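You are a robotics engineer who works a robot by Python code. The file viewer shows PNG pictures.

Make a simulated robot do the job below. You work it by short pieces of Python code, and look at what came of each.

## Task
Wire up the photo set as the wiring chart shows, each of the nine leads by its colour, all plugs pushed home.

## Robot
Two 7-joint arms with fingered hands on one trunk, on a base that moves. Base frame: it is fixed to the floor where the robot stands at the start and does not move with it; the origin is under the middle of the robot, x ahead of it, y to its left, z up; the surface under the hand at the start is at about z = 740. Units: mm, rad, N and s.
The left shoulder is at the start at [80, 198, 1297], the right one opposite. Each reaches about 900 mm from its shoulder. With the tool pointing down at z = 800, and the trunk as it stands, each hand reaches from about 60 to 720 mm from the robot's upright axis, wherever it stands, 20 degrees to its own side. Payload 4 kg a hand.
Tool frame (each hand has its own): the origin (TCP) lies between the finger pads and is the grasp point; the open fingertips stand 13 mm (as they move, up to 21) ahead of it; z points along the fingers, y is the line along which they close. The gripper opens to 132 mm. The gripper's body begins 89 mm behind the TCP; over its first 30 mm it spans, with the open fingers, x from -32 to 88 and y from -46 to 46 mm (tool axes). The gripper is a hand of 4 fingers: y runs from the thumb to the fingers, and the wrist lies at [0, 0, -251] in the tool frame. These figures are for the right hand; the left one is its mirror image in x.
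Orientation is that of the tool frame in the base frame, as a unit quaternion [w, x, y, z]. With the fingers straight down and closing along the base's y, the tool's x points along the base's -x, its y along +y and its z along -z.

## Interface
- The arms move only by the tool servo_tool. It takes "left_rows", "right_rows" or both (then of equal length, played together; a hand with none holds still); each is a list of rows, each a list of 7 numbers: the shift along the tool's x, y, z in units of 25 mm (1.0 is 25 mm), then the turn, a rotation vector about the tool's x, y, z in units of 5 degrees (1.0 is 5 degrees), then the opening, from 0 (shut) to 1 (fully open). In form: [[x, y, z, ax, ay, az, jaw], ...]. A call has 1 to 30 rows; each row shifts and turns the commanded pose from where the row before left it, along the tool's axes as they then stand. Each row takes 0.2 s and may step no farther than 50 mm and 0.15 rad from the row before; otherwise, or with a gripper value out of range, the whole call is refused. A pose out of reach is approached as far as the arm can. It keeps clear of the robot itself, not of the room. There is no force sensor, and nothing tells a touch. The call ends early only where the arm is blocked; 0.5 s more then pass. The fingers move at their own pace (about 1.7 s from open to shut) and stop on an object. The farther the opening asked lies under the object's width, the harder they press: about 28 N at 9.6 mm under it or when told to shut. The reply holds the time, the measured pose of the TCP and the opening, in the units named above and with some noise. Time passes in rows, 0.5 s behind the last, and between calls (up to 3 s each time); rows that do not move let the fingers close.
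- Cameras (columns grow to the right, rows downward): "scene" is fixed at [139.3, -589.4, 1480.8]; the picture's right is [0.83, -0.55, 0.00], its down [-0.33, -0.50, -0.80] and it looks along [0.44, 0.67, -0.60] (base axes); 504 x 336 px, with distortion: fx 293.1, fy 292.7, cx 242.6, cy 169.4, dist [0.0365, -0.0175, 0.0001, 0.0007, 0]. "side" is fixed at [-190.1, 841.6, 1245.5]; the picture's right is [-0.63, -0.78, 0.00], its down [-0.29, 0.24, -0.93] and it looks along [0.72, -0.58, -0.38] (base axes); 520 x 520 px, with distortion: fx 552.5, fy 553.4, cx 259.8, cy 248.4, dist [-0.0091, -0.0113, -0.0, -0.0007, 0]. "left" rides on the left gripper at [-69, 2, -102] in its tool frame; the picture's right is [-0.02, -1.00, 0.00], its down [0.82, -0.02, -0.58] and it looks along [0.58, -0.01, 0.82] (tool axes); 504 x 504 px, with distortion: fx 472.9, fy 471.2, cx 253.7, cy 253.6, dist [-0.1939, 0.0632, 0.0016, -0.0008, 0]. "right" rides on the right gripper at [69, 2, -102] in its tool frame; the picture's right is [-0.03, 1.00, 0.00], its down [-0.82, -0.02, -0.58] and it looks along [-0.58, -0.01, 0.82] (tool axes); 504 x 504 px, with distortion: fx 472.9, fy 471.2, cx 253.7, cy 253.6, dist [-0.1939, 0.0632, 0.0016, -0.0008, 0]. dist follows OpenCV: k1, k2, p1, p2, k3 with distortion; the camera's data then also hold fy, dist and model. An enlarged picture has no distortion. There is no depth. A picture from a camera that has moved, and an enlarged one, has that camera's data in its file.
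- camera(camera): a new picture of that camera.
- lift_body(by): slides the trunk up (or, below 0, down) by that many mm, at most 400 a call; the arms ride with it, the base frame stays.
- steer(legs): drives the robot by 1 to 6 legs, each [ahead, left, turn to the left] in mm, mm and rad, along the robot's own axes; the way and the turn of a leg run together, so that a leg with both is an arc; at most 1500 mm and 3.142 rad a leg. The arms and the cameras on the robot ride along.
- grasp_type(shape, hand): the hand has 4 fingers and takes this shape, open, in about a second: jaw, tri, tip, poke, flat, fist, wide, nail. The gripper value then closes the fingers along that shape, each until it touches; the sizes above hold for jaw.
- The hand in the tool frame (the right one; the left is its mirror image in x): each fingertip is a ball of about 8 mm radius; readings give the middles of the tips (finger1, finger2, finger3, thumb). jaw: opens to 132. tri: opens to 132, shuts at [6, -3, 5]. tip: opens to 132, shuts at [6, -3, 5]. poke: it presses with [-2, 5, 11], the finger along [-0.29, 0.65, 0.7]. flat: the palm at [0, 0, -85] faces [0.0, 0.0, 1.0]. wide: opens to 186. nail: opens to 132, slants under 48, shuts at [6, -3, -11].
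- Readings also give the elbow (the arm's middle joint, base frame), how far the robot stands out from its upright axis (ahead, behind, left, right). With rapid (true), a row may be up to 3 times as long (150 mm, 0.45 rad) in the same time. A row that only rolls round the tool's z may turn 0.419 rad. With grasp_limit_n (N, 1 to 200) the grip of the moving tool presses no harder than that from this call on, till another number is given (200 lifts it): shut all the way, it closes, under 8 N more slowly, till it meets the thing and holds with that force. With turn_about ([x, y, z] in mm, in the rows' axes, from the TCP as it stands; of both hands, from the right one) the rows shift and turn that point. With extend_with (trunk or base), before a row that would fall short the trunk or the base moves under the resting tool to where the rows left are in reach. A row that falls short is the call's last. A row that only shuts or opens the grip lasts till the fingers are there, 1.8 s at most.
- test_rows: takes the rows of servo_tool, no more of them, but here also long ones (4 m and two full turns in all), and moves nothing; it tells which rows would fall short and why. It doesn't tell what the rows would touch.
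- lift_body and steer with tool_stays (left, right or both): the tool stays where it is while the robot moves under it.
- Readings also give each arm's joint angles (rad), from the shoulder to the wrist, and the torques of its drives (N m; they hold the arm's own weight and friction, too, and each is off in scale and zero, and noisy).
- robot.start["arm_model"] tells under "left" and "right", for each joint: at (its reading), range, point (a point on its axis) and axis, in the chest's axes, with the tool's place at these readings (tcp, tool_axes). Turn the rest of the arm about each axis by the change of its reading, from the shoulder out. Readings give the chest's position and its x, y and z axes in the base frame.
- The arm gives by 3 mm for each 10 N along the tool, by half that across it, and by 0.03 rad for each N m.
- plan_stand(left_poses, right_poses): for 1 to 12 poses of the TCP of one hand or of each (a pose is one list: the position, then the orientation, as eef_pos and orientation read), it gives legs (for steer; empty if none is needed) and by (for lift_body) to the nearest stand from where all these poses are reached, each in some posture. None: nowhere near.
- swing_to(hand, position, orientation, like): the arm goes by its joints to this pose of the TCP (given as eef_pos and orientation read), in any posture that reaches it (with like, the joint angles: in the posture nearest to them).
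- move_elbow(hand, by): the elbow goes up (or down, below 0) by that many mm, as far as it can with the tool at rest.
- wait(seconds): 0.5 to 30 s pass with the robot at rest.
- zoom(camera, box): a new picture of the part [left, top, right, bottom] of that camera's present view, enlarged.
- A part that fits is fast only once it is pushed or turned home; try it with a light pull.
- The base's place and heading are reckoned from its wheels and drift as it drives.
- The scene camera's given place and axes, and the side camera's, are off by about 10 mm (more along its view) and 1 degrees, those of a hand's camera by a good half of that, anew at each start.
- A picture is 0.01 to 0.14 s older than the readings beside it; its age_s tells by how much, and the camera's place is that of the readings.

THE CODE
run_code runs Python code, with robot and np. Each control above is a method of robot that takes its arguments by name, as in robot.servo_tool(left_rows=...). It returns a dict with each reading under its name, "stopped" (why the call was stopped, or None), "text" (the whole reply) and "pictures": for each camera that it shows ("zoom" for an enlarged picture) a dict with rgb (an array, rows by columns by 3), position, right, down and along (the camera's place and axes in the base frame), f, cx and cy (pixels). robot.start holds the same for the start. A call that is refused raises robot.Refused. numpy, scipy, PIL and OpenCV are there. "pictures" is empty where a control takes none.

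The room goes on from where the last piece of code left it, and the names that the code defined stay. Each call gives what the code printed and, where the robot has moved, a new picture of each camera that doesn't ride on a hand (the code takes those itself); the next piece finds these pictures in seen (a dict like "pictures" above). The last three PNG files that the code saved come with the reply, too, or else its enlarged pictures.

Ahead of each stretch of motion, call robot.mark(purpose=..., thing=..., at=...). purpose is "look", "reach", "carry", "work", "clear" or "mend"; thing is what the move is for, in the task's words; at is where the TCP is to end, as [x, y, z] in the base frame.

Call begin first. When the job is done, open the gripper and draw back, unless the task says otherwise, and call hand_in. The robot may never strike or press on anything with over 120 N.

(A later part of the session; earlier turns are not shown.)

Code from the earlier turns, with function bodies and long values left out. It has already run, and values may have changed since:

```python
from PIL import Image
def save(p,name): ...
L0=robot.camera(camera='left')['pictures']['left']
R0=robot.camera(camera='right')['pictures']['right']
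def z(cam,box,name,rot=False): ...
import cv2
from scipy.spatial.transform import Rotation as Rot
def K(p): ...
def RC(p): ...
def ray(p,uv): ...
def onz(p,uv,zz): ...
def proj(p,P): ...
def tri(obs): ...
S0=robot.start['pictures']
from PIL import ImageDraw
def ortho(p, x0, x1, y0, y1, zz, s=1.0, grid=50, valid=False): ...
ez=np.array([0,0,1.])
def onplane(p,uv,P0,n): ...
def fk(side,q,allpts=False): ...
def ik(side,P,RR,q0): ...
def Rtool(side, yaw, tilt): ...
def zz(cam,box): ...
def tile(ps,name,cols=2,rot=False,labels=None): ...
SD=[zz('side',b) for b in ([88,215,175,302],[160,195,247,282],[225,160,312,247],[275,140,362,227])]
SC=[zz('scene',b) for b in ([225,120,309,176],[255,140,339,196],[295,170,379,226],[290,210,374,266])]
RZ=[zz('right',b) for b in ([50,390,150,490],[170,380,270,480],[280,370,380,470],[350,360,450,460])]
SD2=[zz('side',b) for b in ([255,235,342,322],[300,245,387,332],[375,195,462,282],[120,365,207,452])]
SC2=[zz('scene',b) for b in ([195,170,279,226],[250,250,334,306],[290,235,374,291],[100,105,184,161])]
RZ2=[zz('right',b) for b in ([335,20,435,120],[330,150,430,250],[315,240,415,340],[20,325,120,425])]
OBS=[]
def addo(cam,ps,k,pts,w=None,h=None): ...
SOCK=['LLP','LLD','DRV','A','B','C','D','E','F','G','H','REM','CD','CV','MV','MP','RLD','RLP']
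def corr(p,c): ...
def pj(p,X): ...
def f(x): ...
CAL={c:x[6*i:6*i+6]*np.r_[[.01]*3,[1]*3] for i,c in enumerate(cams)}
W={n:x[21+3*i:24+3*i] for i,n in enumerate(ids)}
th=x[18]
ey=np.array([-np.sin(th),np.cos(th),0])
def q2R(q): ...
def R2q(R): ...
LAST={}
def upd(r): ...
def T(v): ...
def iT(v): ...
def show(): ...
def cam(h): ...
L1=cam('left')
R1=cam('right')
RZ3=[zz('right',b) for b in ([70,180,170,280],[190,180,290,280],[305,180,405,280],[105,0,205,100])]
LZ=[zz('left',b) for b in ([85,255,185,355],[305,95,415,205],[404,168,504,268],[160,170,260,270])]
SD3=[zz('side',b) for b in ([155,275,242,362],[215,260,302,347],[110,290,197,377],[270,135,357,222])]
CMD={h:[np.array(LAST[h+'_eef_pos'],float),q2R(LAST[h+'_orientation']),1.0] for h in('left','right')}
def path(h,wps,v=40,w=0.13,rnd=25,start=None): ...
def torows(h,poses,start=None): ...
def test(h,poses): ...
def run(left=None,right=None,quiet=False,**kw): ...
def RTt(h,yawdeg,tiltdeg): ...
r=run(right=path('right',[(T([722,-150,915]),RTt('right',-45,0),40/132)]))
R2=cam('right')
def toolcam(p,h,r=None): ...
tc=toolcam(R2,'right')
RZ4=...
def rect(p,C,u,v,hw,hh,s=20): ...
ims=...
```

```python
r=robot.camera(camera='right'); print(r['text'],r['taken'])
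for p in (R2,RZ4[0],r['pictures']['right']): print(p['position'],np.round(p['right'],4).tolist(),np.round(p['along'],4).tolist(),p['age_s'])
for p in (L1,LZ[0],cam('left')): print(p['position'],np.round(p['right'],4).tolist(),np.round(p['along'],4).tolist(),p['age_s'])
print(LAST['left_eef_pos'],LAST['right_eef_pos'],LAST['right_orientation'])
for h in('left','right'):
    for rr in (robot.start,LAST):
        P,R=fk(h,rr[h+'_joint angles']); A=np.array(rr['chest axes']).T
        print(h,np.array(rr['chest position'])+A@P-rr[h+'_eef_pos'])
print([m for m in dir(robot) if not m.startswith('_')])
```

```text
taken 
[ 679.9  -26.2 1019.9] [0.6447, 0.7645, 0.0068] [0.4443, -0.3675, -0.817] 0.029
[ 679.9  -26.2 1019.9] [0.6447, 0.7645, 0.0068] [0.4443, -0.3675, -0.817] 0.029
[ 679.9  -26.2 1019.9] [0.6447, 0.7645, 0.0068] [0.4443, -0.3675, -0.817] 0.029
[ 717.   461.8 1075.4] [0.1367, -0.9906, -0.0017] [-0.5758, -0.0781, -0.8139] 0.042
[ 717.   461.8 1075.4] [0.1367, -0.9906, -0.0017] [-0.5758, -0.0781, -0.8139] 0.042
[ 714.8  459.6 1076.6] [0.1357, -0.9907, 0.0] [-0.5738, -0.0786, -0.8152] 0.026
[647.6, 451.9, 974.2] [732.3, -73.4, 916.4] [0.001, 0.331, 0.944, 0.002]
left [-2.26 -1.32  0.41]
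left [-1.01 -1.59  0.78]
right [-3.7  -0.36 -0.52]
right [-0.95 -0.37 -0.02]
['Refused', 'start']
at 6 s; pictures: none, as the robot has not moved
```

```python
from scipy.sparse import lil_matrix
def orth(M):
    u,s,vt=np.linalg.svd(np.array(M,float)); return u@vt
NOM={'right':(np.array([69,2,-102.]),orth([[-0.026,1,0],[-0.816,-0.02,-0.577],[-0.577,-0.014,0.817]])),
     'left':(np.array([-69,2,-102.]),orth([[-0.0235,-1,0],[0.816,-0.019,-0.577],[0.577,-0.014,0.817]]))}
SHOTS={}; CAL={c:np.zeros(6) for c in('side','scene','right','left')}; FR={0:np.zeros(3)}; CURF=1
def mkshot(h,P,R,st,sr,frame):
    k=len(SHOTS); SHOTS[k]=dict(h=h,P=np.array(P,float),R=R,st=st,sr=sr,frame=frame,d=np.zeros(6)); return k
def shot_from_pic(h,p,frame):
    t,M=NOM[h]; R=RC(p).T@M; return mkshot(h,p['position']-R@t,R,1.2,0.002,frame)
_cur={}
def curshot(h):
    key=(h,LAST['t'])
    if key not in _cur: _cur[key]=mkshot(h,LAST[h+'_eef_pos'],q2R(LAST[h+'_orientation']),0.3,0.0015,CURF)
    return _cur[key]
def tag(p,c,shot=None):
    p['cam']=c; p['shot']=shot; return p
def zz(c,box):
    b=np.array(box,float); W_,H_={'scene':(504,336),'side':(520,520)}.get(c,(504,504))
    b[[0,2]]-=min(b[0],0)+max(b[2]-W_,0); b[[1,3]]-=min(b[1],0)+max(b[3]-H_,0)
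    p=robot.zoom(camera=c,box=[float(v) for v in b])['pictures']['zoom']
    return tag(p,c,curshot(c) if c in NOM else None)
def cam(c): return tag(robot.camera(camera=c)['pictures'][c],c,curshot(c) if c in NOM else None)
def toolpose(shot,d=None,fr=None):
    s=SHOTS[shot]; d=s['d'] if d is None else d
    P=s['P']+d[3:]; R=Rot.from_rotvec(d[:3]).as_matrix()@s['R']
    fr=FR.get(s['frame']) if fr is None else fr
    if fr is not None:
        Rz=Rot.from_rotvec([0,0,fr[2]]).as_matrix(); P=Rz@P+np.r_[fr[:2],0]; R=Rz@R
    return P,R
def campose(c,shot,base,cc=None,d=None,fr=None):
    cc=CAL[c] if cc is None else cc
    if c in NOM:
        P,R=toolpose(shot,d,fr); t,M=NOM[c]; M=M@R.T; o=P+R@t
    else: o,M=base
    return o+M.T@cc[3:],Rot.from_rotvec(cc[:3]).as_matrix()@M
FIXB={c:(np.array(S0[c]['position'],float),RC(S0[c])) for c in('side','scene')}
def cal(p):
    o,M=campose(p['cam'],p['shot'],FIXB.get(p['cam'])); q=dict(p); q['position']=o; q['right'],q['down'],q['along']=M; return q
s0=mkshot('right',robot.start['right_eef_pos'],q2R(robot.start['right_orientation']),0.3,0.0015,0)
for p in RZ+RZ2+[R0]: tag(p,'right',s0)
for p in SD+SD2+SD3: tag(p,'side')
for p in SC+SC2: tag(p,'scene')
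s1=shot_from_pic('right',R1,1)
for p in RZ3+[R1]: tag(p,'right',s1)
s1l=mkshot('left',CMD['left'][0],CMD['left'][1],0.6,0.002,1)
for p in LZ+[L1]: tag(p,'left',s1l)
for p in RZ4+[R2]: tag(p,'right',curshot('right'))
addo('right',RZ3,0,dict(H=(134.5,253),G=(345,250)))
addo('right',RZ3,1,dict(E=(680.5,240),D=(902,238)))
addo('right',RZ3,2,dict(C=(41,741),B=(256,739),A=(472,736)))
for k,uv,n in((0,(344.5,174.5),'MV'),(0,(128,342),'MP'),(1,(747.5-504,229),'CV'),(2,(1322.5-1008,189),'RLD'),(2,(1186-1008,295),'RLP'),(3,(419,747-504),'H')): OBS.append(('right',RZ4[k],uv,n))
addo('side',SD3,3,dict(MP=(810,923),MV=(743,945),RLD=(901.5,892),RLP=(954.5,874.5)))
addo('left',LZ,0,dict(b1=(347,171),b2=(358,343)))
addo('side',SD2,3,dict(b1=(806,666),b2=(912,754)))
addo('left',LZ,1,dict(ca=(685,54),cb=(554,158),cc=(643,270),cd=(774,174),ce=(837,489),cf=(937,422)))
addo('side',SD3,0,dict(ca=(116,197),cb=(103,236),cc=(188,237),cd=(200,198),ce=(380,238),cf=(387,207)))
addo('left',LZ,2,dict(da=(315,591),db=(438,579),dc=(230,983),dd=(367,969)))
addo('side',SD3,1,dict(da=(653,232),db=(694,209),dc=(862,312),dd=(910,281)))
ZP=dict(o=747,r=747,y=747,w=745.5,g=745.5,k=745.5,p=745,b=745.5)
PLANE=np.array([th,829,776.6,0.])
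def BA(verbose=True):
    global PLANE
    ids=sorted({o[3] for o in OBS}); shots=sorted({o[1]['shot'] for o in OBS if o[1]['shot'] is not None}); cs=list(CAL); frs=list(FR)
    for n in ids:
        if n not in W: W[n]=tri([(cal(o[1]),o[2]) for o in OBS if o[3]==n])[0]
    ix={};k=0
    for key,m in [(('c',c),6) for c in cs]+[(('f',f_),3) for f_ in frs]+[(('p',0),4)]+[(('s',s_),6) for s_ in shots]+[(('x',n),3) for n in ids]: ix[key]=slice(k,k+m);k+=m
    x0=np.zeros(k); sc=np.ones(k)
    for c in cs: x0[ix['c',c]]=CAL[c]; sc[ix['c',c]]=[.002]*3+[1]*3
    for f_ in frs: x0[ix['f',f_]]=FR[f_]; sc[ix['f',f_]]=[1,1,.002]
    x0[ix['p',0]]=PLANE; sc[ix['p',0]]=[.002,1,1,1]
    for s_ in shots: x0[ix['s',s_]]=SHOTS[s_]['d']; sc[ix['s',s_]]=[.002]*3+[1]*3
    for n in ids: x0[ix['x',n]]=W[n]
    def f(y,deps=None):
        x=x0+y*sc; r=[]; cache={}
        def put(v,*keys):
            r.extend(v)
            if deps is not None: deps.extend([keys]*len(v))
        for c,p,uv,n in OBS:
            s_=p['shot']; fr=SHOTS[s_]['frame'] if s_ is not None else None
            if (c,s_) not in cache: cache[c,s_]=campose(c,s_,FIXB.get(c),x[ix['c',c]],x[ix['s',s_]] if s_ is not None else None,x[ix['f',fr]] if fr in FR else None)
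            o,M=cache[c,s_]; v=M@(x[ix['x',n]]-o); sg=(0.7 if n in SOCK else 2)*(1.5 if c in NOM else 1)
            put([(p['f']*v[0]/v[2]+p['cx']-uv[0])/sg,(p['f']*v[1]/v[2]+p['cy']-uv[1])/sg],('c',c),('s',s_),('f',fr),('x',n))
        for c in cs: put(x[ix['c',c]]/np.r_[[.007 if c in NOM else .012]*3,[4 if c in NOM else 9]*3],('c',c))
        for f_ in frs: put(x[ix['f',f_]]/[8,8,.01],('f',f_))
        for s_ in shots: put(x[ix['s',s_]]/np.r_[[SHOTS[s_]['sr']]*3,[SHOTS[s_]['st']]*3],('s',s_))
        t_,d0,z0,dz=x[ix['p',0]]; put([dz/3],('p',0))
        for n in ids:
            X=x[ix['x',n]]
            if n in SOCK: put([(X[2]-z0)/0.3,(X[0]*np.cos(t_)+X[1]*np.sin(t_)-d0)/0.3],('p',0),('x',n))
            elif n[0] in ZP: put([(X[2]-ZP[n[0]]-dz)/0.7],('p',0),('x',n))
        return np.array(r)
    deps=[]; r0=f(np.zeros(k),deps); Sp=lil_matrix((len(r0),k),dtype=int)
    for i,ks in enumerate(deps):
        for key in ks:
            if key in ix: Sp[i,ix[key]]=1
    from scipy.optimize._numdiff import approx_derivative,group_columns
    Sp=Sp.tocsr(); g=group_columns(Sp); y=np.zeros(k)
    for it in range(8):
        r0=f(y); J=approx_derivative(f,y,sparsity=(Sp,g),method='2-point',abs_step=1e-4).toarray()
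        w=1/np.sqrt(np.maximum(1,np.abs(r0)/2.5)); J*=w[:,None]; H=J.T@J+1e-9*np.eye(k); dy=-np.linalg.solve(H,J.T@(r0*w)); y+=dy
        if np.abs(dy).max()<0.01: break
    x=x0+y*sc; sd_=np.sqrt(np.diag(np.linalg.inv(H)))*sc; r0=f(y)
    for c in cs: CAL[c]=x[ix['c',c]]
    for f_ in frs: FR[f_]=x[ix['f',f_]]
    for s_ in shots: SHOTS[s_]['d']=x[ix['s',s_]]
    for n in ids: W[n]=x[ix['x',n]]
    PLANE=x[ix['p',0]]
    if verbose:
        print('rms',np.sqrt(np.mean(r0**2)).round(2),'plane',np.degrees(PLANE[0]).round(2),PLANE[1:],'sd',sd_[ix['p',0]][1:],'FR',{k_:(v*[1,1,57.3]) for k_,v in FR.items()})
        for c in cs: print(c,np.degrees(CAL[c][:3]),CAL[c][3:],'sd',np.degrees(sd_[ix['c',c]][:3]),sd_[ix['c',c]][3:])
        e=np.abs(r0[:2*len(OBS)]).reshape(-1,2).max(1)
        print('worst',[(OBS[i][0],OBS[i][1]['shot'],OBS[i][3],round(e[i],1)) for i in np.argsort(-e)[:5]])
BA()
for n in SOCK: print(n,iT(W[n]),end='; ')
```

```text
rms 0.38 plane 5.85 [828.71 772.76  -3.48] sd [2.13 2.33 2.24] FR {0: array([1.91, 1.61, 0.14])}
side [ 0.5  -0.25  0.28] [-4.6  -6.83  9.35] sd [0.15 0.2  0.14] [4.27 3.53 5.21]
scene [-0.73 -1.03 -1.03] [ -0.1    8.25 -16.18] sd [0.18 0.22 0.18] [4.19 4.15 4.66]
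right [-0.37 -0.31 -0.03] [ 1.35 -1.53 -8.71] sd [0.13 0.16 0.19] [1.79 2.08 2.01]
left [0.19 0.08 0.36] [-0.87  1.65  2.72] sd [0.33 0.28 0.29] [2.88 2.77 2.87]
worst [('scene', None, 'g1', np.float64(1.0)), ('side', None, 'MV', np.float64(0.9)), ('scene', None, 'k2j', np.float64(0.9)), ('scene', None, 'CV', np.float64(0.9)), ('side', None, 'MV', np.float64(0.9))]
LLP [830.89 350.15 772.8 ]; LLD [830.65 308.2  772.81]; DRV [830.25 242.37 772.81]; A [829.78 177.94 772.76]; B [829.67 143.96 772.72]; C [829.36 109.98 772.7 ]; D [829.27  75.94 772.65]; E [828.94  41.88 772.69]; F [828.71   7.89 772.65]; G [828.49 -26.1  772.8 ]; H [828.32 -60.19 772.75]; REM [ 827.91 -120.23  772.77]; CD [ 827.8  -158.39  772.79]; CV [ 827.56 -196.35  772.73]; MV [ 827.2  -263.53  772.78]; MP [ 826.83 -311.48  772.86]; RLD [ 826.37 -380.61  772.86]; RLP [ 826.12 -422.51  772.84];
at 6 s; pictures: none, as the robot has not moved
```

```python
print(iT(onz(cal(RZ2[3]),(179,180),742)),iT(onz(cal(RZ4[4]),(719-504,767-504),742)))
r=upd(robot.grasp_type(shape='jaw',hand='right'))
print(iT(np.array(r['right_eef_pos'])-CMD['right'][0]),r['right_finger_gap'])
CMD['right']=[np.array(r['right_eef_pos']),q2R(r['right_orientation']),1.0]
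ps=path('right',[(T([730,-260,860]),RTt('right',-80,5),40/132),(T([734,-305,800]),RTt('right',-96,10),26/132)],v=30)
r=run(right=ps)
print(r['right_fingertips'],r['chest position'])
R3=cam('right'); save(R3,'a.png')
```

```text
[ 732.57 -326.65  742.  ] [ 732.88 -325.69  742.  ]
[-1.81 -2.08  1.5 ] 127.1
right n 9 at [ 734.05 -304.97  802.5 ] err [0.05 0.03 2.5 ] rot err deg [ 0.26 -0.02 -0.12] gap 30.9 t 9.4
[[18.3, 19.9, 4.2], [-18.4, 19.9, 4.0], [-17.6, -20.4, 4.7], [18.3, -26.3, 4.9]] [245.9, 109.8, 1296.5]
at 9 s; pictures: scene, side, a.png
```

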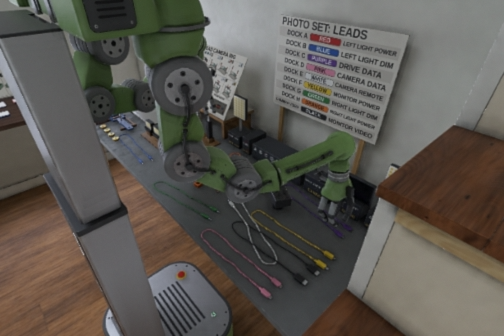

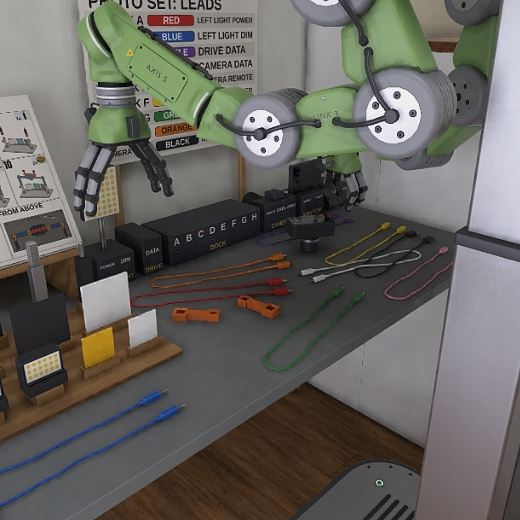

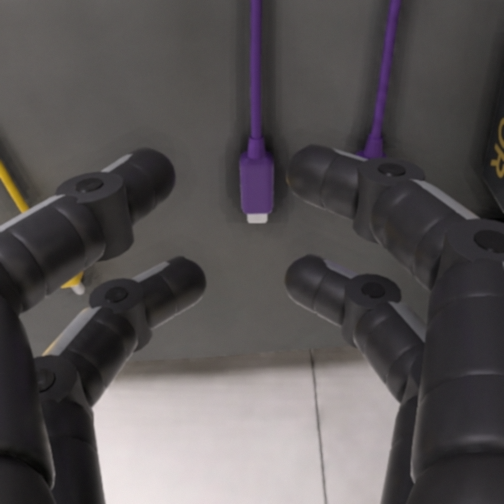

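```python
def toolc(p):
    p=cal(p); P,R=toolpose(p['shot']); q=dict(p); q['position']=R.T@(p['position']-P)
    for k in('right','down','along'): q[k]=R.T@p[k]
    return q
tc=toolc(R3)
for uv,xx in(((393,169),29),((490,238),29),((372,289),-7),((117,294),-7),((45,378),-7),((90,186),29),((313,172),18),((308,279),-18),((182,280),-18),((148,175),18)):
    print(uv,onplane(tc,uv,[xx,0,0],np.array([1.,0,0])))
print(proj(tc,LAST['right_fingertips']))
RZ5=[zz('right',b) for b in ([207,130,307,230],[145,130,355,340])]
SC5=zz('scene',[300,180,384,250]); SD5=zz('side',[305,160,392,247])
tile(RZ5+[SC5,SD5],'a.png')
```

```text
(393, 169) [29.   35.62 -8.29]
(490, 238) [ 29.    46.68 -38.38]
(372, 289) [-7.   34.74 -8.55]
(117, 294) [ -7.   -35.85  -8.51]
(45, 378) [ -7.   -46.41 -39.01]
(90, 186) [ 29.   -34.24 -13.55]
(313, 172) [18.   19.62 13.85]
(308, 279) [-18.    19.34  10.64]
(182, 280) [-18.   -21.13  11.46]
(148, 175) [ 18.   -27.57  14.67]
[[318.13 186.31]
 [311.82 293.15]
 [181.63 292.34]
 [145.78 189.39]]
at 9 s; pictures: a.png
```

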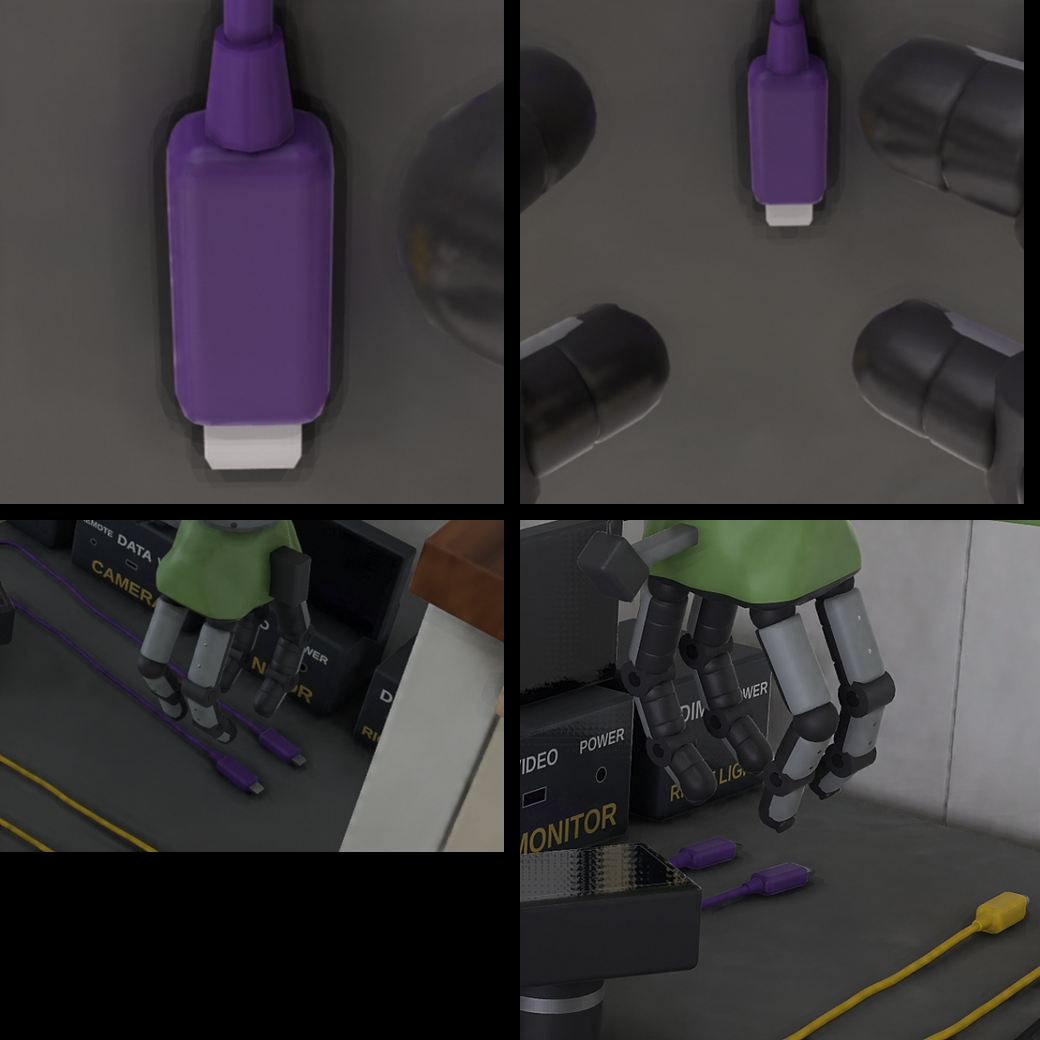

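```python
import inspect
TOBS=[]  # (pic,uv,Xtool,sigma mm)
ft=LAST['right_fingertips']
TOBS+=[(RZ5[1],(912-520,362),ft[1],1.0),(RZ5[1],(610-520,363),ft[2],1.0),(RZ5[1],(928-520,108),ft[0],1.0)]
OBS+=[('right',RZ5[0],(253.5,468),'Ut'),('right',RZ4[4],(636-504,836-504),'Ut'),('scene',SC5,(258,792-520),'Ut'),
      ('right',RZ5[0],(248,30),'Uj'),('right',RZ4[4],(813-504,693-504),'Uj'),('scene',SC5,(210,753-520),'Uj'),('side',SD5,(745-520,888-520),'Uj'),('right',RZ2[3],(777-504,683-504),'Uj'),('side',SD5,(601-520,774.5-520),'MP')]
def BA(verbose=True):
    global PLANE
    ids=sorted({o[3] for o in OBS}); shots=sorted({o[1]['shot'] for o in OBS if o[1]['shot'] is not None}); cs=list(CAL); frs=list(FR)
    for n in ids:
        if n not in W: W[n]=tri([(cal(o[1]),o[2]) for o in OBS if o[3]==n])[0]
    ix={};k=0
    for key,m in [(('c',c),6) for c in cs]+[(('f',f_),3) for f_ in frs]+[(('p',0),4)]+[(('s',s_),6) for s_ in shots]+[(('x',n),3) for n in ids]: ix[key]=slice(k,k+m);k+=m
    x0=np.zeros(k); sc=np.ones(k)
    for c in cs: x0[ix['c',c]]=CAL[c]; sc[ix['c',c]]=[.002]*3+[1]*3
    for f_ in frs: x0[ix['f',f_]]=FR[f_]; sc[ix['f',f_]]=[1,1,.002]
    x0[ix['p',0]]=PLANE; sc[ix['p',0]]=[.002,1,1,1]
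    for s_ in shots: x0[ix['s',s_]]=SHOTS[s_]['d']; sc[ix['s',s_]]=[.002]*3+[1]*3
    for n in ids: x0[ix['x',n]]=W[n]
    def f(y,deps=None):
        x=x0+y*sc; r=[]; cache={}
        def put(v,*keys):
            r.extend(v)
            if deps is not None: deps.extend([keys]*len(v))
        for c,p,uv,n in OBS:
            s_=p['shot']; fr=SHOTS[s_]['frame'] if s_ is not None else None
            if (c,s_) not in cache: cache[c,s_]=campose(c,s_,FIXB.get(c),x[ix['c',c]],x[ix['s',s_]] if s_ is not None else None,x[ix['f',fr]] if fr in FR else None)
            o,M=cache[c,s_]; v=M@(x[ix['x',n]]-o); sg=max(0.7,0.12*p['f']/v[2]) if n in SOCK else max(2,0.3*p['f']/v[2])
            put([(p['f']*v[0]/v[2]+p['cx']-uv[0])/sg,(p['f']*v[1]/v[2]+p['cy']-uv[1])/sg],('c',c),('s',s_),('f',fr),('x',n))
        for p,uv,Xt,sg in TOBS:
            c=p['cam']; cc=x[ix['c',c]]; t,M=NOM[c]; v=Rot.from_rotvec(cc[:3]).as_matrix()@M@(np.array(Xt)-t-M.T@cc[3:])
            put([(v[0]-(uv[0]-p['cx'])/p['f']*v[2])/sg,(v[1]-(uv[1]-p['cy'])/p['f']*v[2])/sg],('c',c))
        for c in cs: put(x[ix['c',c]]/np.r_[[.007 if c in NOM else .012]*3,[4,4,6] if c in NOM else [8,8,14]],('c',c))
        for f_ in frs: put(x[ix['f',f_]]/[8,8,.01],('f',f_))
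        for s_ in shots: put(x[ix['s',s_]]/np.r_[[SHOTS[s_]['sr']]*3,[SHOTS[s_]['st']]*3],('s',s_))
        t_,d0,z0,dz=x[ix['p',0]]; put([(dz-TZ[0])/TZ[1]],('p',0))
        for n in ids:
            X=x[ix['x',n]]
            if n in SOCK: put([(X[2]-z0)/0.3,(X[0]*np.cos(t_)+X[1]*np.sin(t_)-d0)/0.3],('p',0),('x',n))
            elif n[0] in ZP: put([(X[2]-ZP[n[0]]-dz)/0.7],('p',0),('x',n))
        return np.array(r)
    deps=[]; r0=f(np.zeros(k),deps); Sp=lil_matrix((len(r0),k),dtype=int)
    for i,ks in enumerate(deps):
        for key in ks:
            if key in ix: Sp[i,ix[key]]=1
    from scipy.optimize._numdiff import approx_derivative,group_columns
    Sp=Sp.tocsr(); g=group_columns(Sp); y=np.zeros(k)
    for it in range(8):
        r0=f(y); J=approx_derivative(f,y,sparsity=(Sp,g),method='2-point',abs_step=1e-4).toarray()
        w=1/np.sqrt(np.maximum(1,np.abs(r0)/2.5)); J*=w[:,None]; H=J.T@J+1e-9*np.eye(k); dy=-np.linalg.solve(H,J.T@(r0*w)); y+=dy
        if np.abs(dy).max()<0.01: break
    x=x0+y*sc; sd_=np.sqrt(np.diag(np.linalg.inv(H)))*sc; r0=f(y)
    for c in cs: CAL[c]=x[ix['c',c]]
    for f_ in frs: FR[f_]=x[ix['f',f_]]
    for s_ in shots: SHOTS[s_]['d']=x[ix['s',s_]]
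    for n in ids: W[n]=x[ix['x',n]]
    PLANE=x[ix['p',0]]
    if verbose:
        print('rms',np.sqrt(np.mean(r0**2)).round(2),'plane',np.degrees(PLANE[0]).round(2),PLANE[1:],'sd',sd_[ix['p',0]][1:],'FR',{k_:(v*[1,1,57.3]) for k_,v in FR.items()})
        for c in cs: print(c,np.degrees(CAL[c][:3]),CAL[c][3:],'sd',np.degrees(sd_[ix['c',c]][:3]),sd_[ix['c',c]][3:])
        e=np.abs(r0[:2*len(OBS)]).reshape(-1,2).max(1)
        print('worst',[(OBS[i][0],OBS[i][1]['shot'],OBS[i][3],float(round(e[i],1))) for i in np.argsort(-e)[:5]],'tool',r0[2*len(OBS):2*len(OBS)+2*len(TOBS)])
TZ=[0,4]
BA()
print(iT(W['Ut']),iT(W['Uj']))
for k,s_ in SHOTS.items(): print(k,np.degrees(s_['d'][:3]),s_['d'][3:])
```

```text
rms 0.38 plane 5.93 [831.39 774.03  -2.74] sd [1.08 1.6  1.68] FR {0: array([-0.09,  0.75,  0.1 ])}
side [ 0.41 -0.22  0.25] [-5.04 -6.6   4.63] sd [0.13 0.16 0.12] [3.89 3.21 5.28]
scene [-0.69 -0.98 -0.99] [  2.4    5.92 -23.77] sd [0.16 0.18 0.16] [3.51 3.59 3.72]
right [-0.35 -0.31  0.03] [ 1.73  1.88 -9.78] sd [0.12 0.14 0.16] [0.58 0.64 1.23]
left [0.21 0.07 0.32] [-2.37  1.67  0.62] sd [0.32 0.28 0.27] [2.71 2.64 2.88]
worst [('scene', None, 'CV', 1.0), ('side', None, 'MV', 1.0), ('scene', None, 'Ut', 1.0), ('scene', None, 'g1', 1.0), ('scene', None, 'k2j', 0.9)] tool [ 0.2   0.32 -0.06 -0.08  0.06  0.18]
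[ 733.18 -348.93  743.92] [ 737.9  -306.63  742.94]
0 [0.02 0.03 0.  ] [-0.    0.   -0.08]
1 [-0.05  0.01 -0.05] [-0.55 -1.49  0.41]
2 [0.01 0.02 0.02] [-0.04  0.05  0.02]
3 [-0.   -0.03  0.03] [0.09 0.09 0.09]
4 [0.01 0.   0.  ] [-0.05 -0.   -0.03]
at 9 s; pictures: none, as the robot has not moved
```

```python
pc=cal(RZ5[0])
for zt in (742.5,745,747):
    print(zt,'rear L/R',iT(onz(pc,(168,165),zt)),iT(onz(pc,(333,165),zt)),'front L/R',iT(onz(pc,(175,390),zt)),iT(onz(pc,(330,390),zt)))
print('front top edge',iT(onz(pc,(252,425),746.5)),'rear bottom',iT(onz(pc,(250,110),738.3)),'metal',iT(onz(pc,(205,457),744)),iT(onz(pc,(301,457),744)))
# side view: size of the body
SD6=zz('side',[335,212,362,228]); SC6=zz('scene',[328,221,352,241]); 
print(SD6['f'],SC6['f'],SD6['rgb'].shape)
def rectv(p,C,u,v,hw,hh,s=12):
    im=Image.fromarray(rect(cal(p),C,u,v,hw,hh,s)); D=ImageDraw.Draw(im,'RGBA')
    for a in range(-hw//5*5,hw+1,5): D.line([((a+hw)*s,0),((a+hw)*s,im.height)],fill=(0,255,255,50 if a else 120))
    for a in range(-hh//5*5,hh+1,5): D.line([(0,(a+hh)*s),(im.width,(a+hh)*s)],fill=(0,255,255,50 if a else 120))
    return np.array(im)
C=(W['Ut']+W['Uj'])/2; d=W['Ut']-W['Uj']; d[2]=0; d/=np.linalg.norm(d); n_=np.cross(ez,d); C[2]=742.5
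print(iT(C),np.degrees(np.arctan2(*iT(d)[[1,0]])))
tile([rectv(RZ5[0],C,d,-n_,30,15),rectv(RZ4[4],C,d,-n_,30,15),rectv(SD5,C,d,-ez,30,15),rectv(SC5,C,d,-ez,30,15)],'a.png')
```

```text
742.5 rear L/R [ 730.15 -317.88  742.5 ] [ 743.16 -319.61  742.5 ] front L/R [ 727.37 -340.62  742.5 ] [ 740.66 -342.4   742.5 ]
745 rear L/R [ 730.42 -316.24  745.  ] [ 743.23 -317.95  745.  ] front L/R [ 727.69 -338.62  745.  ] [ 740.77 -340.38  745.  ]
747 rear L/R [ 730.64 -314.93  747.  ] [ 743.29 -316.62  747.  ] front L/R [ 727.95 -337.02  747.  ] [ 740.86 -338.76  747.  ]
front top edge [ 733.85 -342.08  746.5 ] rear bottom [ 736.96 -316.36  738.3 ] metal [ 729.09 -347.23  744.  ] [ 737.45 -348.36  744.  ]
8314.4 4589.4 (520, 520, 3)
[ 735.54 -327.78  742.5 ] -96.36087452022728
at 9 s; pictures: a.png
```

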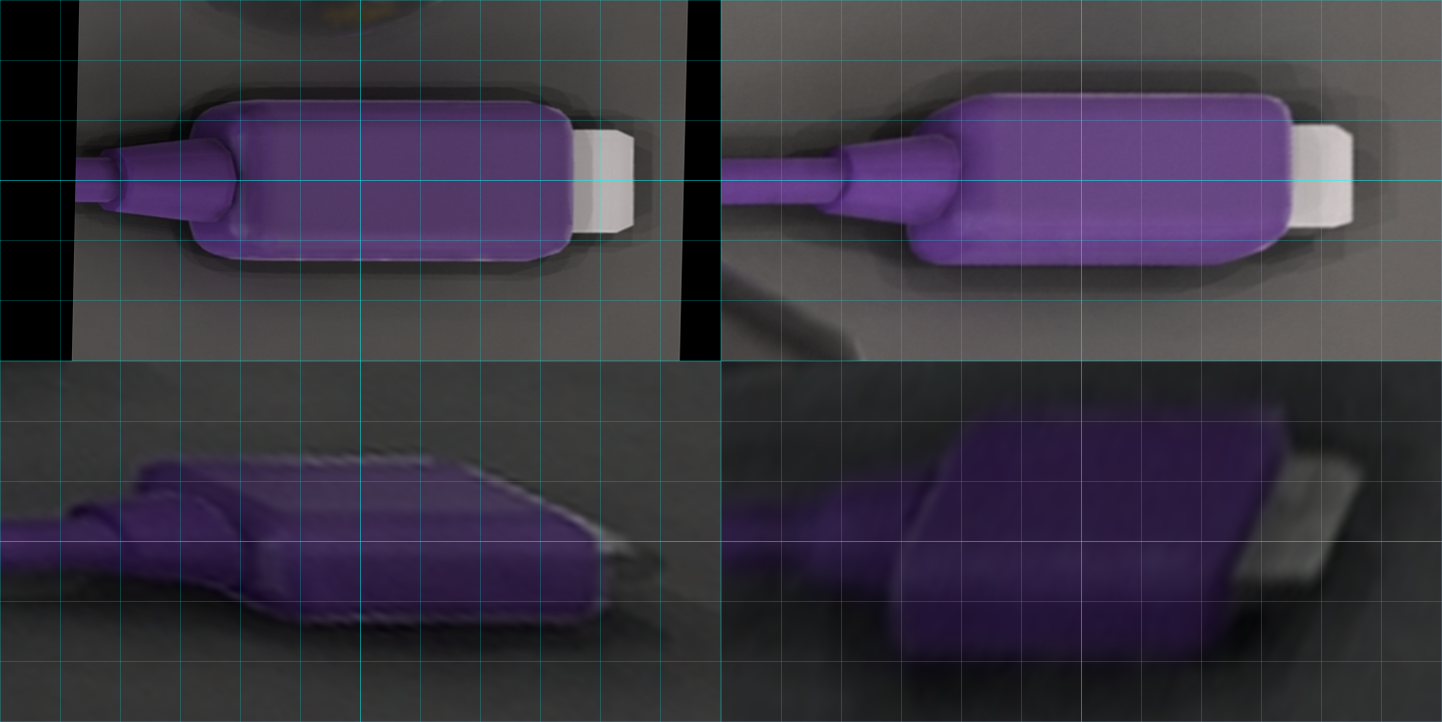

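```python
FP={'right':np.array([-18,0,4.7]),'left':np.array([18,0,4.7])}
def pinch(h,Cb,d,tilt):
    R=Rtool(h,np.arctan2(d[1],d[0]),np.radians(tilt)); return np.array(Cb)-R@FP[h],R
def meas(h): return np.array(LAST[h+'_eef_pos']),q2R(LAST[h+'_orientation'])
def ball(h):
    P,R=meas(h); ft=np.array(LAST[h+'_fingertips']); return P+R@((ft[1]+ft[2])/2)
Cb=C+2*d; Cb[2]=737.3+8+4
P,R=pinch('right',Cb,d,10)
off=meas('right')[0]-CMD['right'][0]
r=run(right=path('right',[(P-off,R,26/132)],v=20))
print(r['right_fingertips'],iT(ball('right')),iT(Cb),r['right_joint torques'])
R4=zz('right',[130,150,370,390]); SD7=zz('side',[320,190,380,250]); SC7=zz('scene',[310,200,370,250])
tile([R4,SD7,SC7],'a.png',cols=3)
```

```text
right n 5 at [ 736.8 -310.2  758.2] err [-0.51  1.16  9.9 ] rot err deg [ 0.3   0.27 -0.11] gap 28.5 t 10.9
[[18.3, 19.9, 4.2], [-17.9, 21.4, 5.2], [-18.1, -20.9, 5.2], [17.8, -21.9, 5.0]] [ 734.94 -328.73  756.12] [ 735.32 -329.77  749.3 ] [-0.2, 6.61, 5.1, 1.94, 0.54, -0.33, 0.07]
at 11 s; pictures: scene, side, a.png
```

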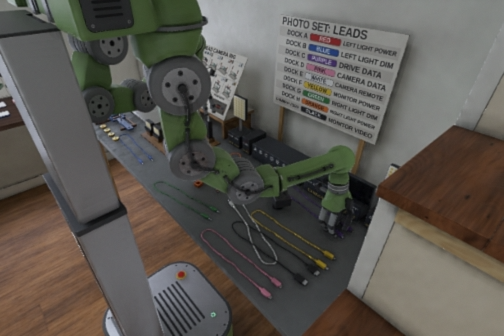

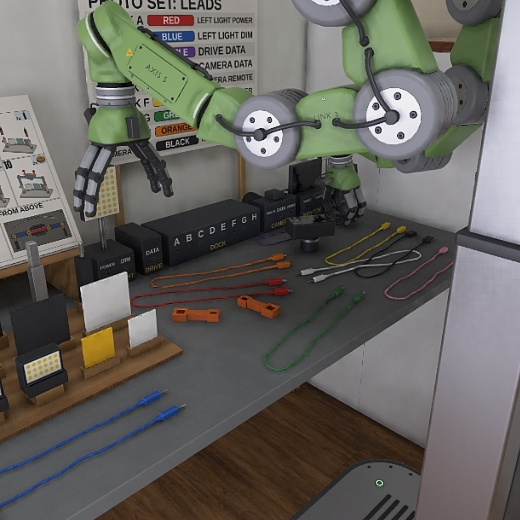

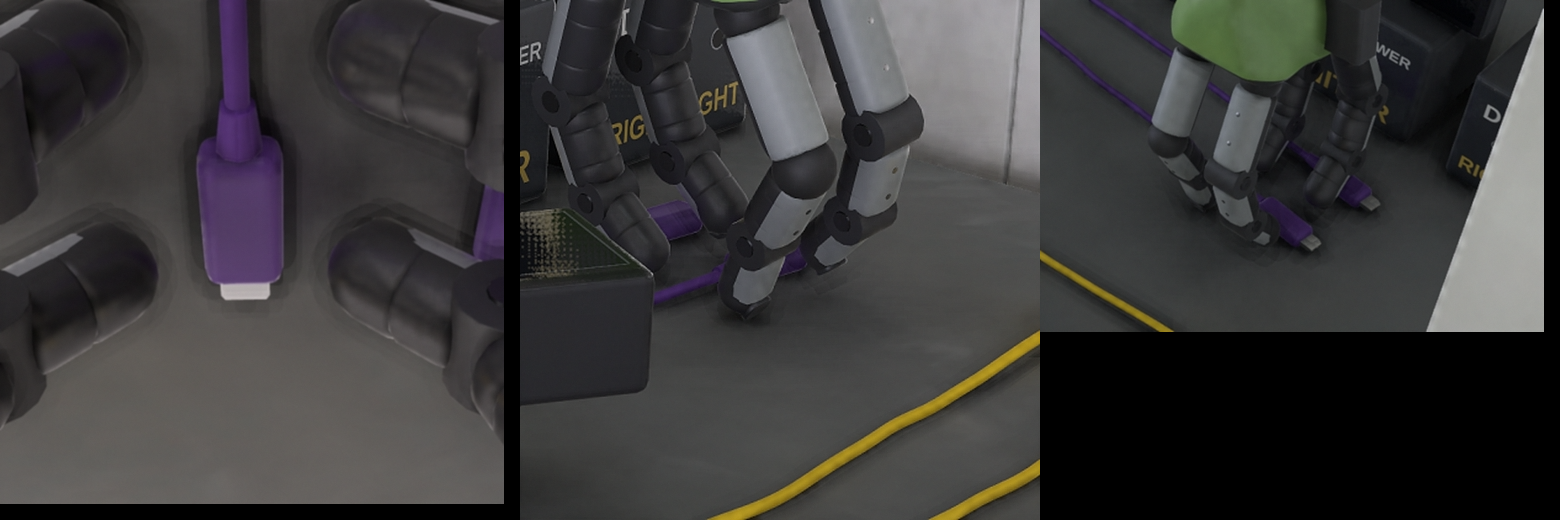

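```python
print(r['text'])
SD8=zz('side',[335,208,370,235]); SC8=zz('scene',[320,215,356,243]); SD9=zz('side',[270,110,400,240]); SC9=zz('scene',[230,130,390,250])
def mark(p,pts,col=(255,0,0),rad=None):
    im=Image.fromarray(np.asarray(p['rgb']).astype(np.uint8)); D=ImageDraw.Draw(im); q=cal(p)
    for X in pts:
        u,v=proj(q,X); rr=3 if rad is None else rad*p['f']/np.linalg.norm(X-q['position'])
        D.ellipse([u-rr,v-rr,u+rr,v+rr],outline=col)
    return np.array(im)
P,R=meas('right'); tips=[P+R@t for t in np.array(LAST['right_fingertips'])]
tile([mark(SD8,tips,rad=8),mark(SC8,tips,rad=8),SD9,SC9],'a.png')
Image.fromarray(mark(R4,tips,rad=8)).save('b.png')
print('plug now', iT(tri([(cal(R4),(245.5,299)),(cal(RZ5[0]),(253.5,468))])[0]), proj(cal(R4),W['Ut']),proj(cal(R4),W['Uj']))
```

```text
t: 10.9
left_eef_pos: [647.0, 452.3, 974.6]
left_orientation: [0.0, -0.056, 0.998, -0.001]
left_finger_gap: 131.8
left_shape: jaw
left_fingertips: [[-17.5, 74.0, 4.9], [18.5, 74.2, 4.5], [18.3, -74.0, 5.0], [-18.0, -74.1, 4.9]]
left_joint angles: [0.26, -0.511, 1.658, 0.913, 1.29, -2.855, 2.601]
left_joint torques: [-0.37, 7.38, 18.99, 7.81, 0.08, 0.03, 0.18]
left_elbow: [381.2, 346.7, 1115.7]
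right_eef_pos: [766.0, -228.8, 758.2]
right_orientation: [0.058, 0.706, 0.703, -0.062]
right_finger_gap: 28.5
right_shape: jaw
right_fingertips: [[18.3, 19.9, 4.2], [-17.9, 21.4, 5.2], [-18.1, -20.9, 5.2], [17.8, -21.9, 5.0]]
right_joint angles: [0.365, 0.031, 0.572, 1.061, 2.321, 1.99, 2.224]
right_joint torques: [-0.2, 6.61, 5.1, 1.94, 0.54, -0.33, 0.07]
right_elbow: [469.0, -108.2, 1012.8]
right joints allow a turn about the tool's z of: [0.698, -5.411]
trunk travel left (down, up): [-706.0, 134.0]
robot x, y, heading: [242.3, 109.1, 0.114]
stands out: [549.0, 275.0, 378.0, 427.0]
chest position: [242.4, 111.8, 1297.0]
chest axes: [[0.9937, 0.1119, 0.0004], [-0.1119, 0.9937, -0.0011], [-0.0005, 0.0011, 1.0]]
plug now [ 732.82 -346.54  746.65] [253.03 296.45] [245.09 101.46]
at 11 s; pictures: a.png, b.png
```

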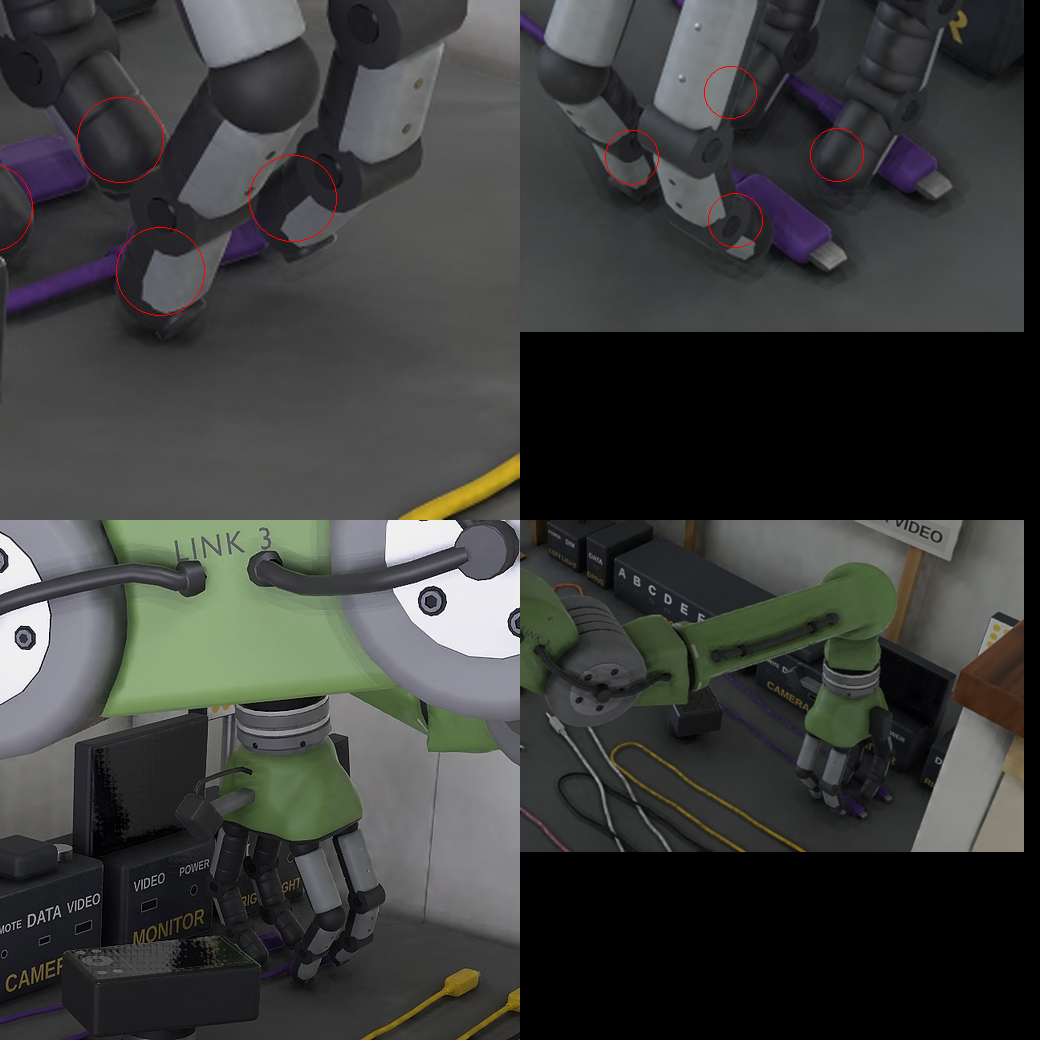

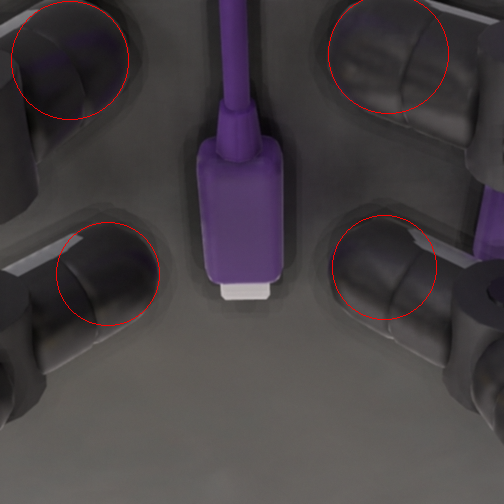

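```python
for t in tips: 
    print(iT(t),[proj(cal(SD8),np.r_[t[:2],zt]) for zt in (737.3,740,745)],[proj(cal(SC8),np.r_[t[:2],zt])+[520,0] for zt in (737.3,745)])
print('nail f3',(lambda a:(iT(a[0]),a[1]))(tri([(cal(SD8),(300,250)),(cal(SC8),(742-520,250))])))
print('distal joint f3 (rear face, side)',toolpose(R4['shot'])[1].T@(onplane(cal(SD8),(328,176),P+R@[-7,0,0],R[:,0])-P))
print('distal joint f3 (front face, scene)',R.T@(onplane(cal(SC8),(733-520,224),P+R@[-29,0,0],R[:,0])-P))
print('Ut',proj(cal(SC8),W['Ut'])+[520,0],'Uj',proj(cal(SD8),W['Uj']))
q=LAST['right_joint angles']; Pf,Rf=fk('right',q); A=np.array(LAST['chest axes']); print(A.T@Pf+LAST['chest position'],A@Pf+LAST['chest position'],P)
print(R4['position'],P+R@NOM['right'][0])
```

```text
[ 758.49 -295.22  750.86] [array([-14.76, 277.86]), array([-13.92, 264.01]), array([-12.35, 238.31])] [array([722.34, 125.47]), array([727.1 , 106.97])]
[ 755.97 -331.02  755.99] [array([114.05, 235.14]), array([114.97, 221.46]), array([116.67, 196.08])] [array([823.92, 200.14]), array([829.25, 181.54])]
[ 713.92 -326.45  756.25] [array([285.26, 296.4 ]), array([286.32, 282.49]), array([288.28, 256.67])] [array([723.19, 266.8 ]), array([728.16, 248.14])]
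[ 716.88 -291.14  750.38] [array([155.97, 339.64]), array([156.95, 325.55]), array([158.77, 299.41])] [array([624.32, 189.29]), array([628.72, 170.71])]
nail f3 (array([ 714.53, -330.03,  745.84]), [np.float64(0.7368397202122468), np.float64(0.7368397202122752)])
distal joint f3 (rear face, side) [ -7.   -40.24  -9.26]
distal joint f3 (front face, scene) [-29.   -35.79  -8.99]
Ut [837.47 262.33] Uj [115.44 261.31]
[ 765.16 -228.14  757.47] [ 676.12 -334.66  756.16] [ 766.  -228.8  758.2]
[ 768.6 -142.1  846.7] [ 768.87 -143.56  847.05]
at 11 s; pictures: none, as the robot has not moved
```

```python
SHOTS[R4['shot']]['st']=0.8; SHOTS[R4['shot']]['sr']=0.004
OBS+=[('right',R4,(245.5,299),'Ut'),('right',R4,(236,104),'Uj'),('scene',SC8,(838-520,262),'Ut')]
TZ=[0.3,1.0]
BA()
C=(W['Ut']+W['Uj'])/2; d=W['Ut']-W['Uj']; d[2]=0; d/=np.linalg.norm(d); print(iT(C),np.degrees(np.arctan2(*iT(d)[[1,0]])))
Cb=C-0.5*d; Cb[2]=750.0
P,R=pinch('right',Cb,d,-2)
off=np.array([0,0,2.5])
r=run(right=path('right',[(P-off+[0,0,4],R,26/132),(P-off,R,26/132,4)],v=10,w=0.1))
print(r['right_fingertips'],iT(ball('right')),iT(Cb),r['right_joint torques'])
R5=zz('right',[130,150,370,390]); SD8=zz('side',[335,208,370,235]); SC8=zz('scene',[320,215,356,243])
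P,R=meas('right'); tips=[P+R@t for t in np.array(LAST['right_fingertips'])]
tile([mark(R5,tips,rad=8),mark(SD8,tips,rad=8),mark(SC8,tips,rad=8)],'a.png',cols=3)
```

```text
rms 0.39 plane 5.98 [830.53 775.97  -0.45] sd [0.96 1.03 0.87] FR {0: array([1.12, 0.59, 0.11])}
side [ 0.45 -0.16  0.3 ] [-3.31 -9.2   7.82] sd [0.12 0.15 0.11] [3.67 2.69 4.88]
scene [-0.68 -0.94 -0.97] [  3.19   4.63 -21.01] sd [0.16 0.18 0.15] [3.36 3.49 3.33]
right [-0.34 -0.35  0.07] [  1.63   2.09 -10.69] sd [0.12 0.13 0.16] [0.57 0.62 1.08]
left [ 0.28 -0.01  0.33] [-1.35  2.68  0.61] sd [0.32 0.27 0.27] [2.63 2.56 2.86]
worst [('scene', None, 'Ut', 1.0), ('scene', None, 'CV', 1.0), ('side', None, 'MV', 1.0), ('scene', None, 'Uj', 1.0), ('scene', None, 'k2j', 1.0)] tool [ 0.07  0.06  0.06 -0.37 -0.05  0.13]
[ 735.42 -326.54  745.41] -96.27317522715418
right n 5 at [ 738.01 -306.51  755.  ] err [0.59 1.82 2.17] rot err deg [-0.05  0.01 -0.09] gap 27.0 t 12.1
[[17.8, 21.1, 5.2], [-17.9, 21.4, 5.2], [-18.1, -20.9, 5.2], [19.3, -23.4, 6.6]] [ 736.28 -324.24  749.19] [ 735.47 -326.05  750.  ] [-0.23, 10.91, 9.05, 5.43, 0.2, 0.21, 0.02]
at 12 s; pictures: scene, side, a.png
```

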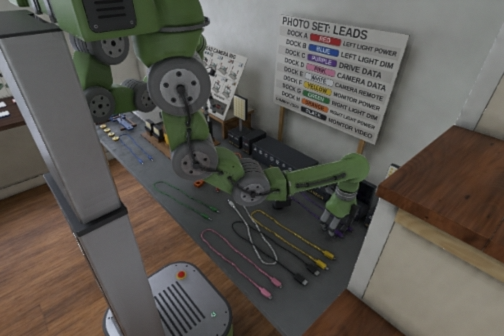

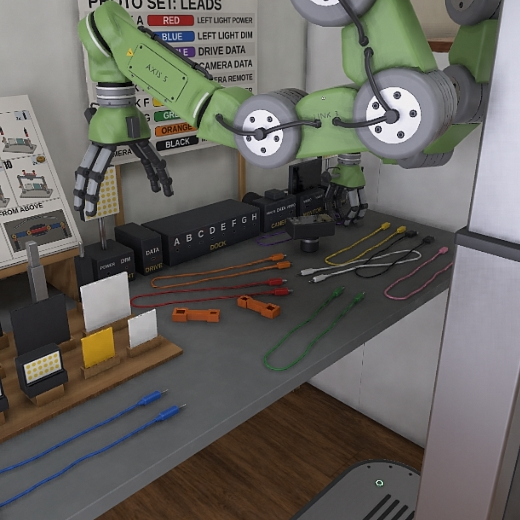

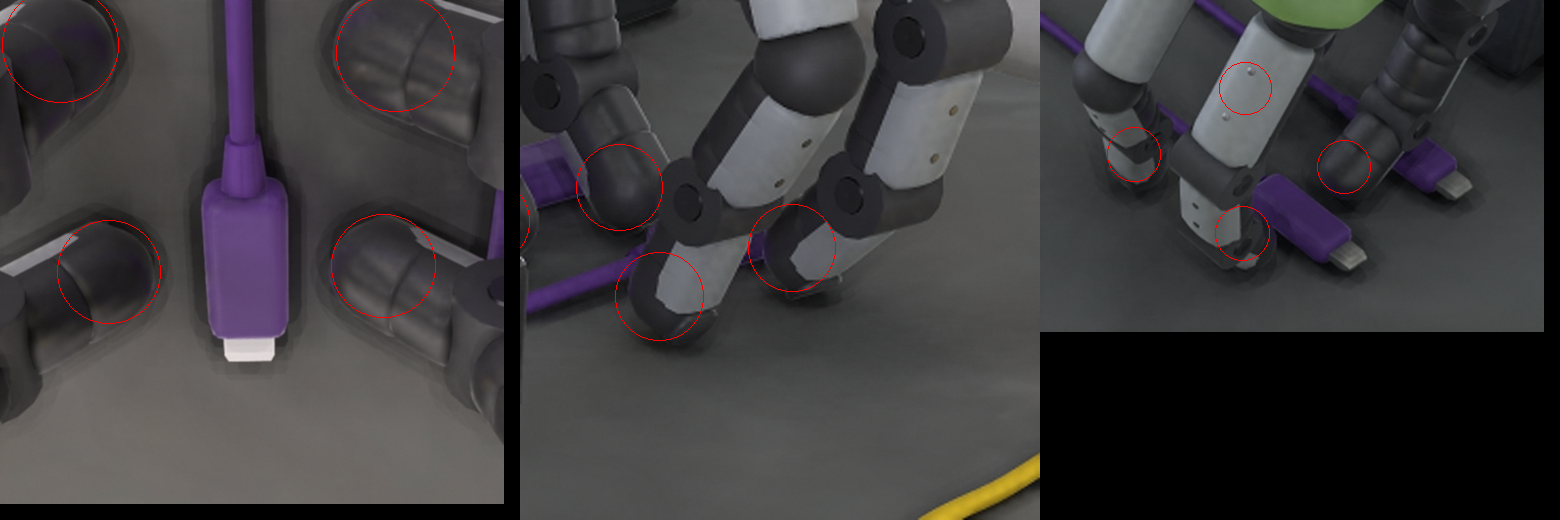

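```python
def hold(h,jaws): return [(CMD[h][0],CMD[h][1],j) for j in jaws]
r=run(right=hold('right',[14/132,0]))
print(r['right_fingertips'],iT(ball('right')),r['right_joint torques'])
R6=zz('right',[130,150,370,390]); SD8=zz('side',[335,208,370,235]); SC8=zz('scene',[320,215,356,243])
tile([R6,SD8,SC8],'a.png',cols=3)
```

```text
right n 2 at [ 737.87 -306.9   755.3 ] err [0.45 1.43 2.47] rot err deg [ 0.09 -0.17 -0.09] gap 0.0 t 14.1
[[18.6, 6.2, 6.6], [-18.5, 12.8, 3.7], [-17.7, -13.3, 3.3], [18.7, -3.6, 5.8]] [ 735.64 -324.72  751.14] [0.36, 10.72, 8.97, 5.01, -0.08, 0.13, 0.01]
at 14 s; pictures: scene, side, a.png
```

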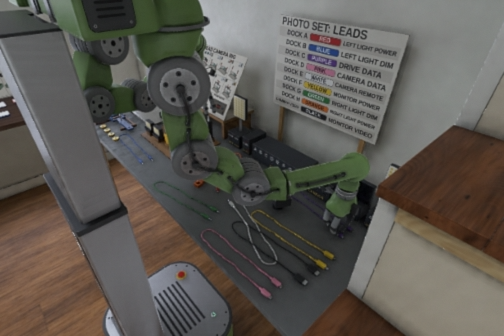

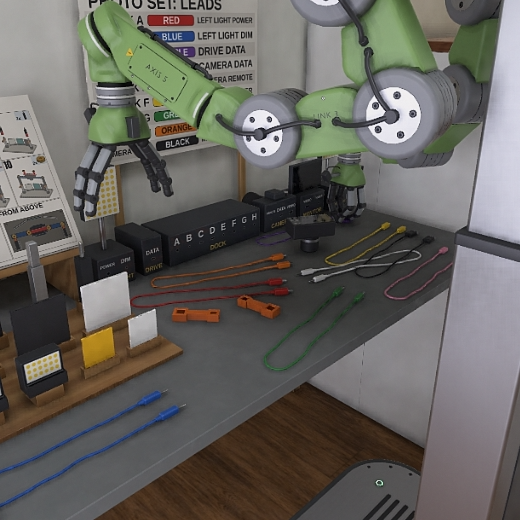

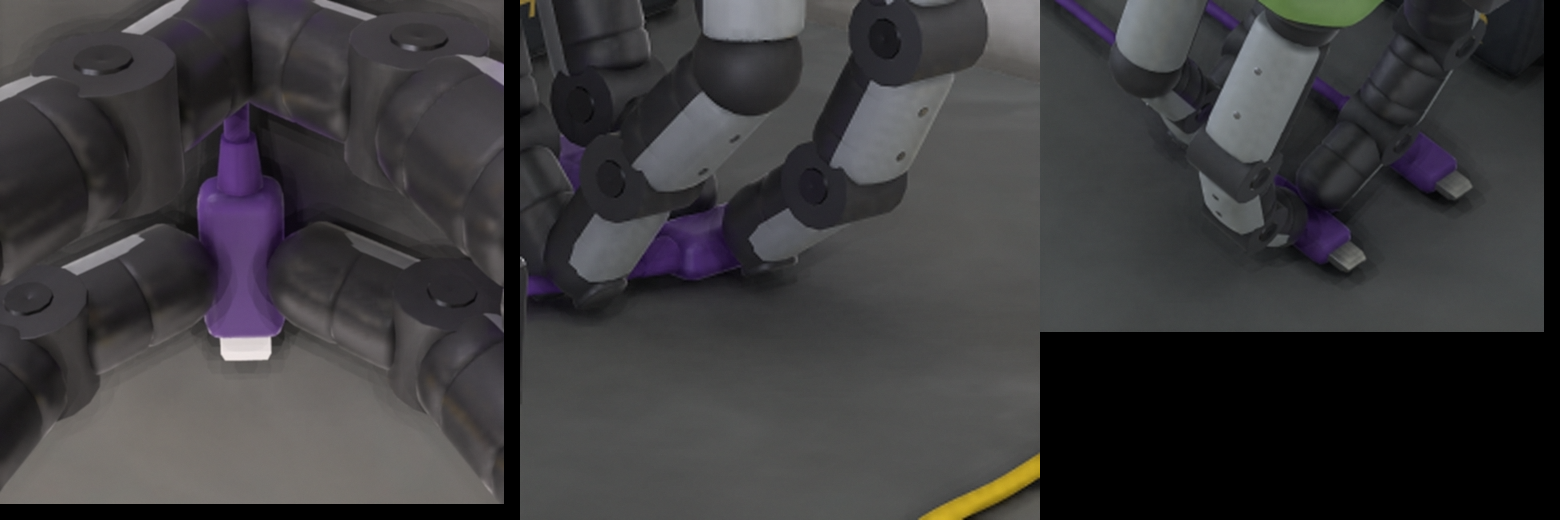

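```python
robot.mark(purpose='carry',thing='purple lead, first plug, to dock C',at=T([780,112,782]).tolist())
P,R,_=CMD['right']
r=run(right=path('right',[(P+[0,0,40],R,0)],v=10))
print(r['right_fingertips'],iT(ball('right')),r['right_joint torques'])
R7=zz('right',[130,150,370,390]); SD8=zz('side',[330,190,370,230]); SC8=zz('scene',[320,200,360,240])
tile([R7,SD8,SC8],'a.png',cols=3)
```

```text
right n 6 at [ 739.03 -308.23  793.7 ] err [1.61 0.1  0.87] rot err deg [0.03 0.08 0.07] gap 0.0 t 15.9
[[17.7, 5.1, 6.0], [-18.4, 7.5, 2.6], [-17.8, -9.1, 3.8], [18.7, -0.9, 4.8]] [ 736.29 -326.01  789.86] [0.15, 13.35, 11.37, 6.06, 0.03, 0.14, -0.01]
at 16 s; pictures: scene, side, a.png
```

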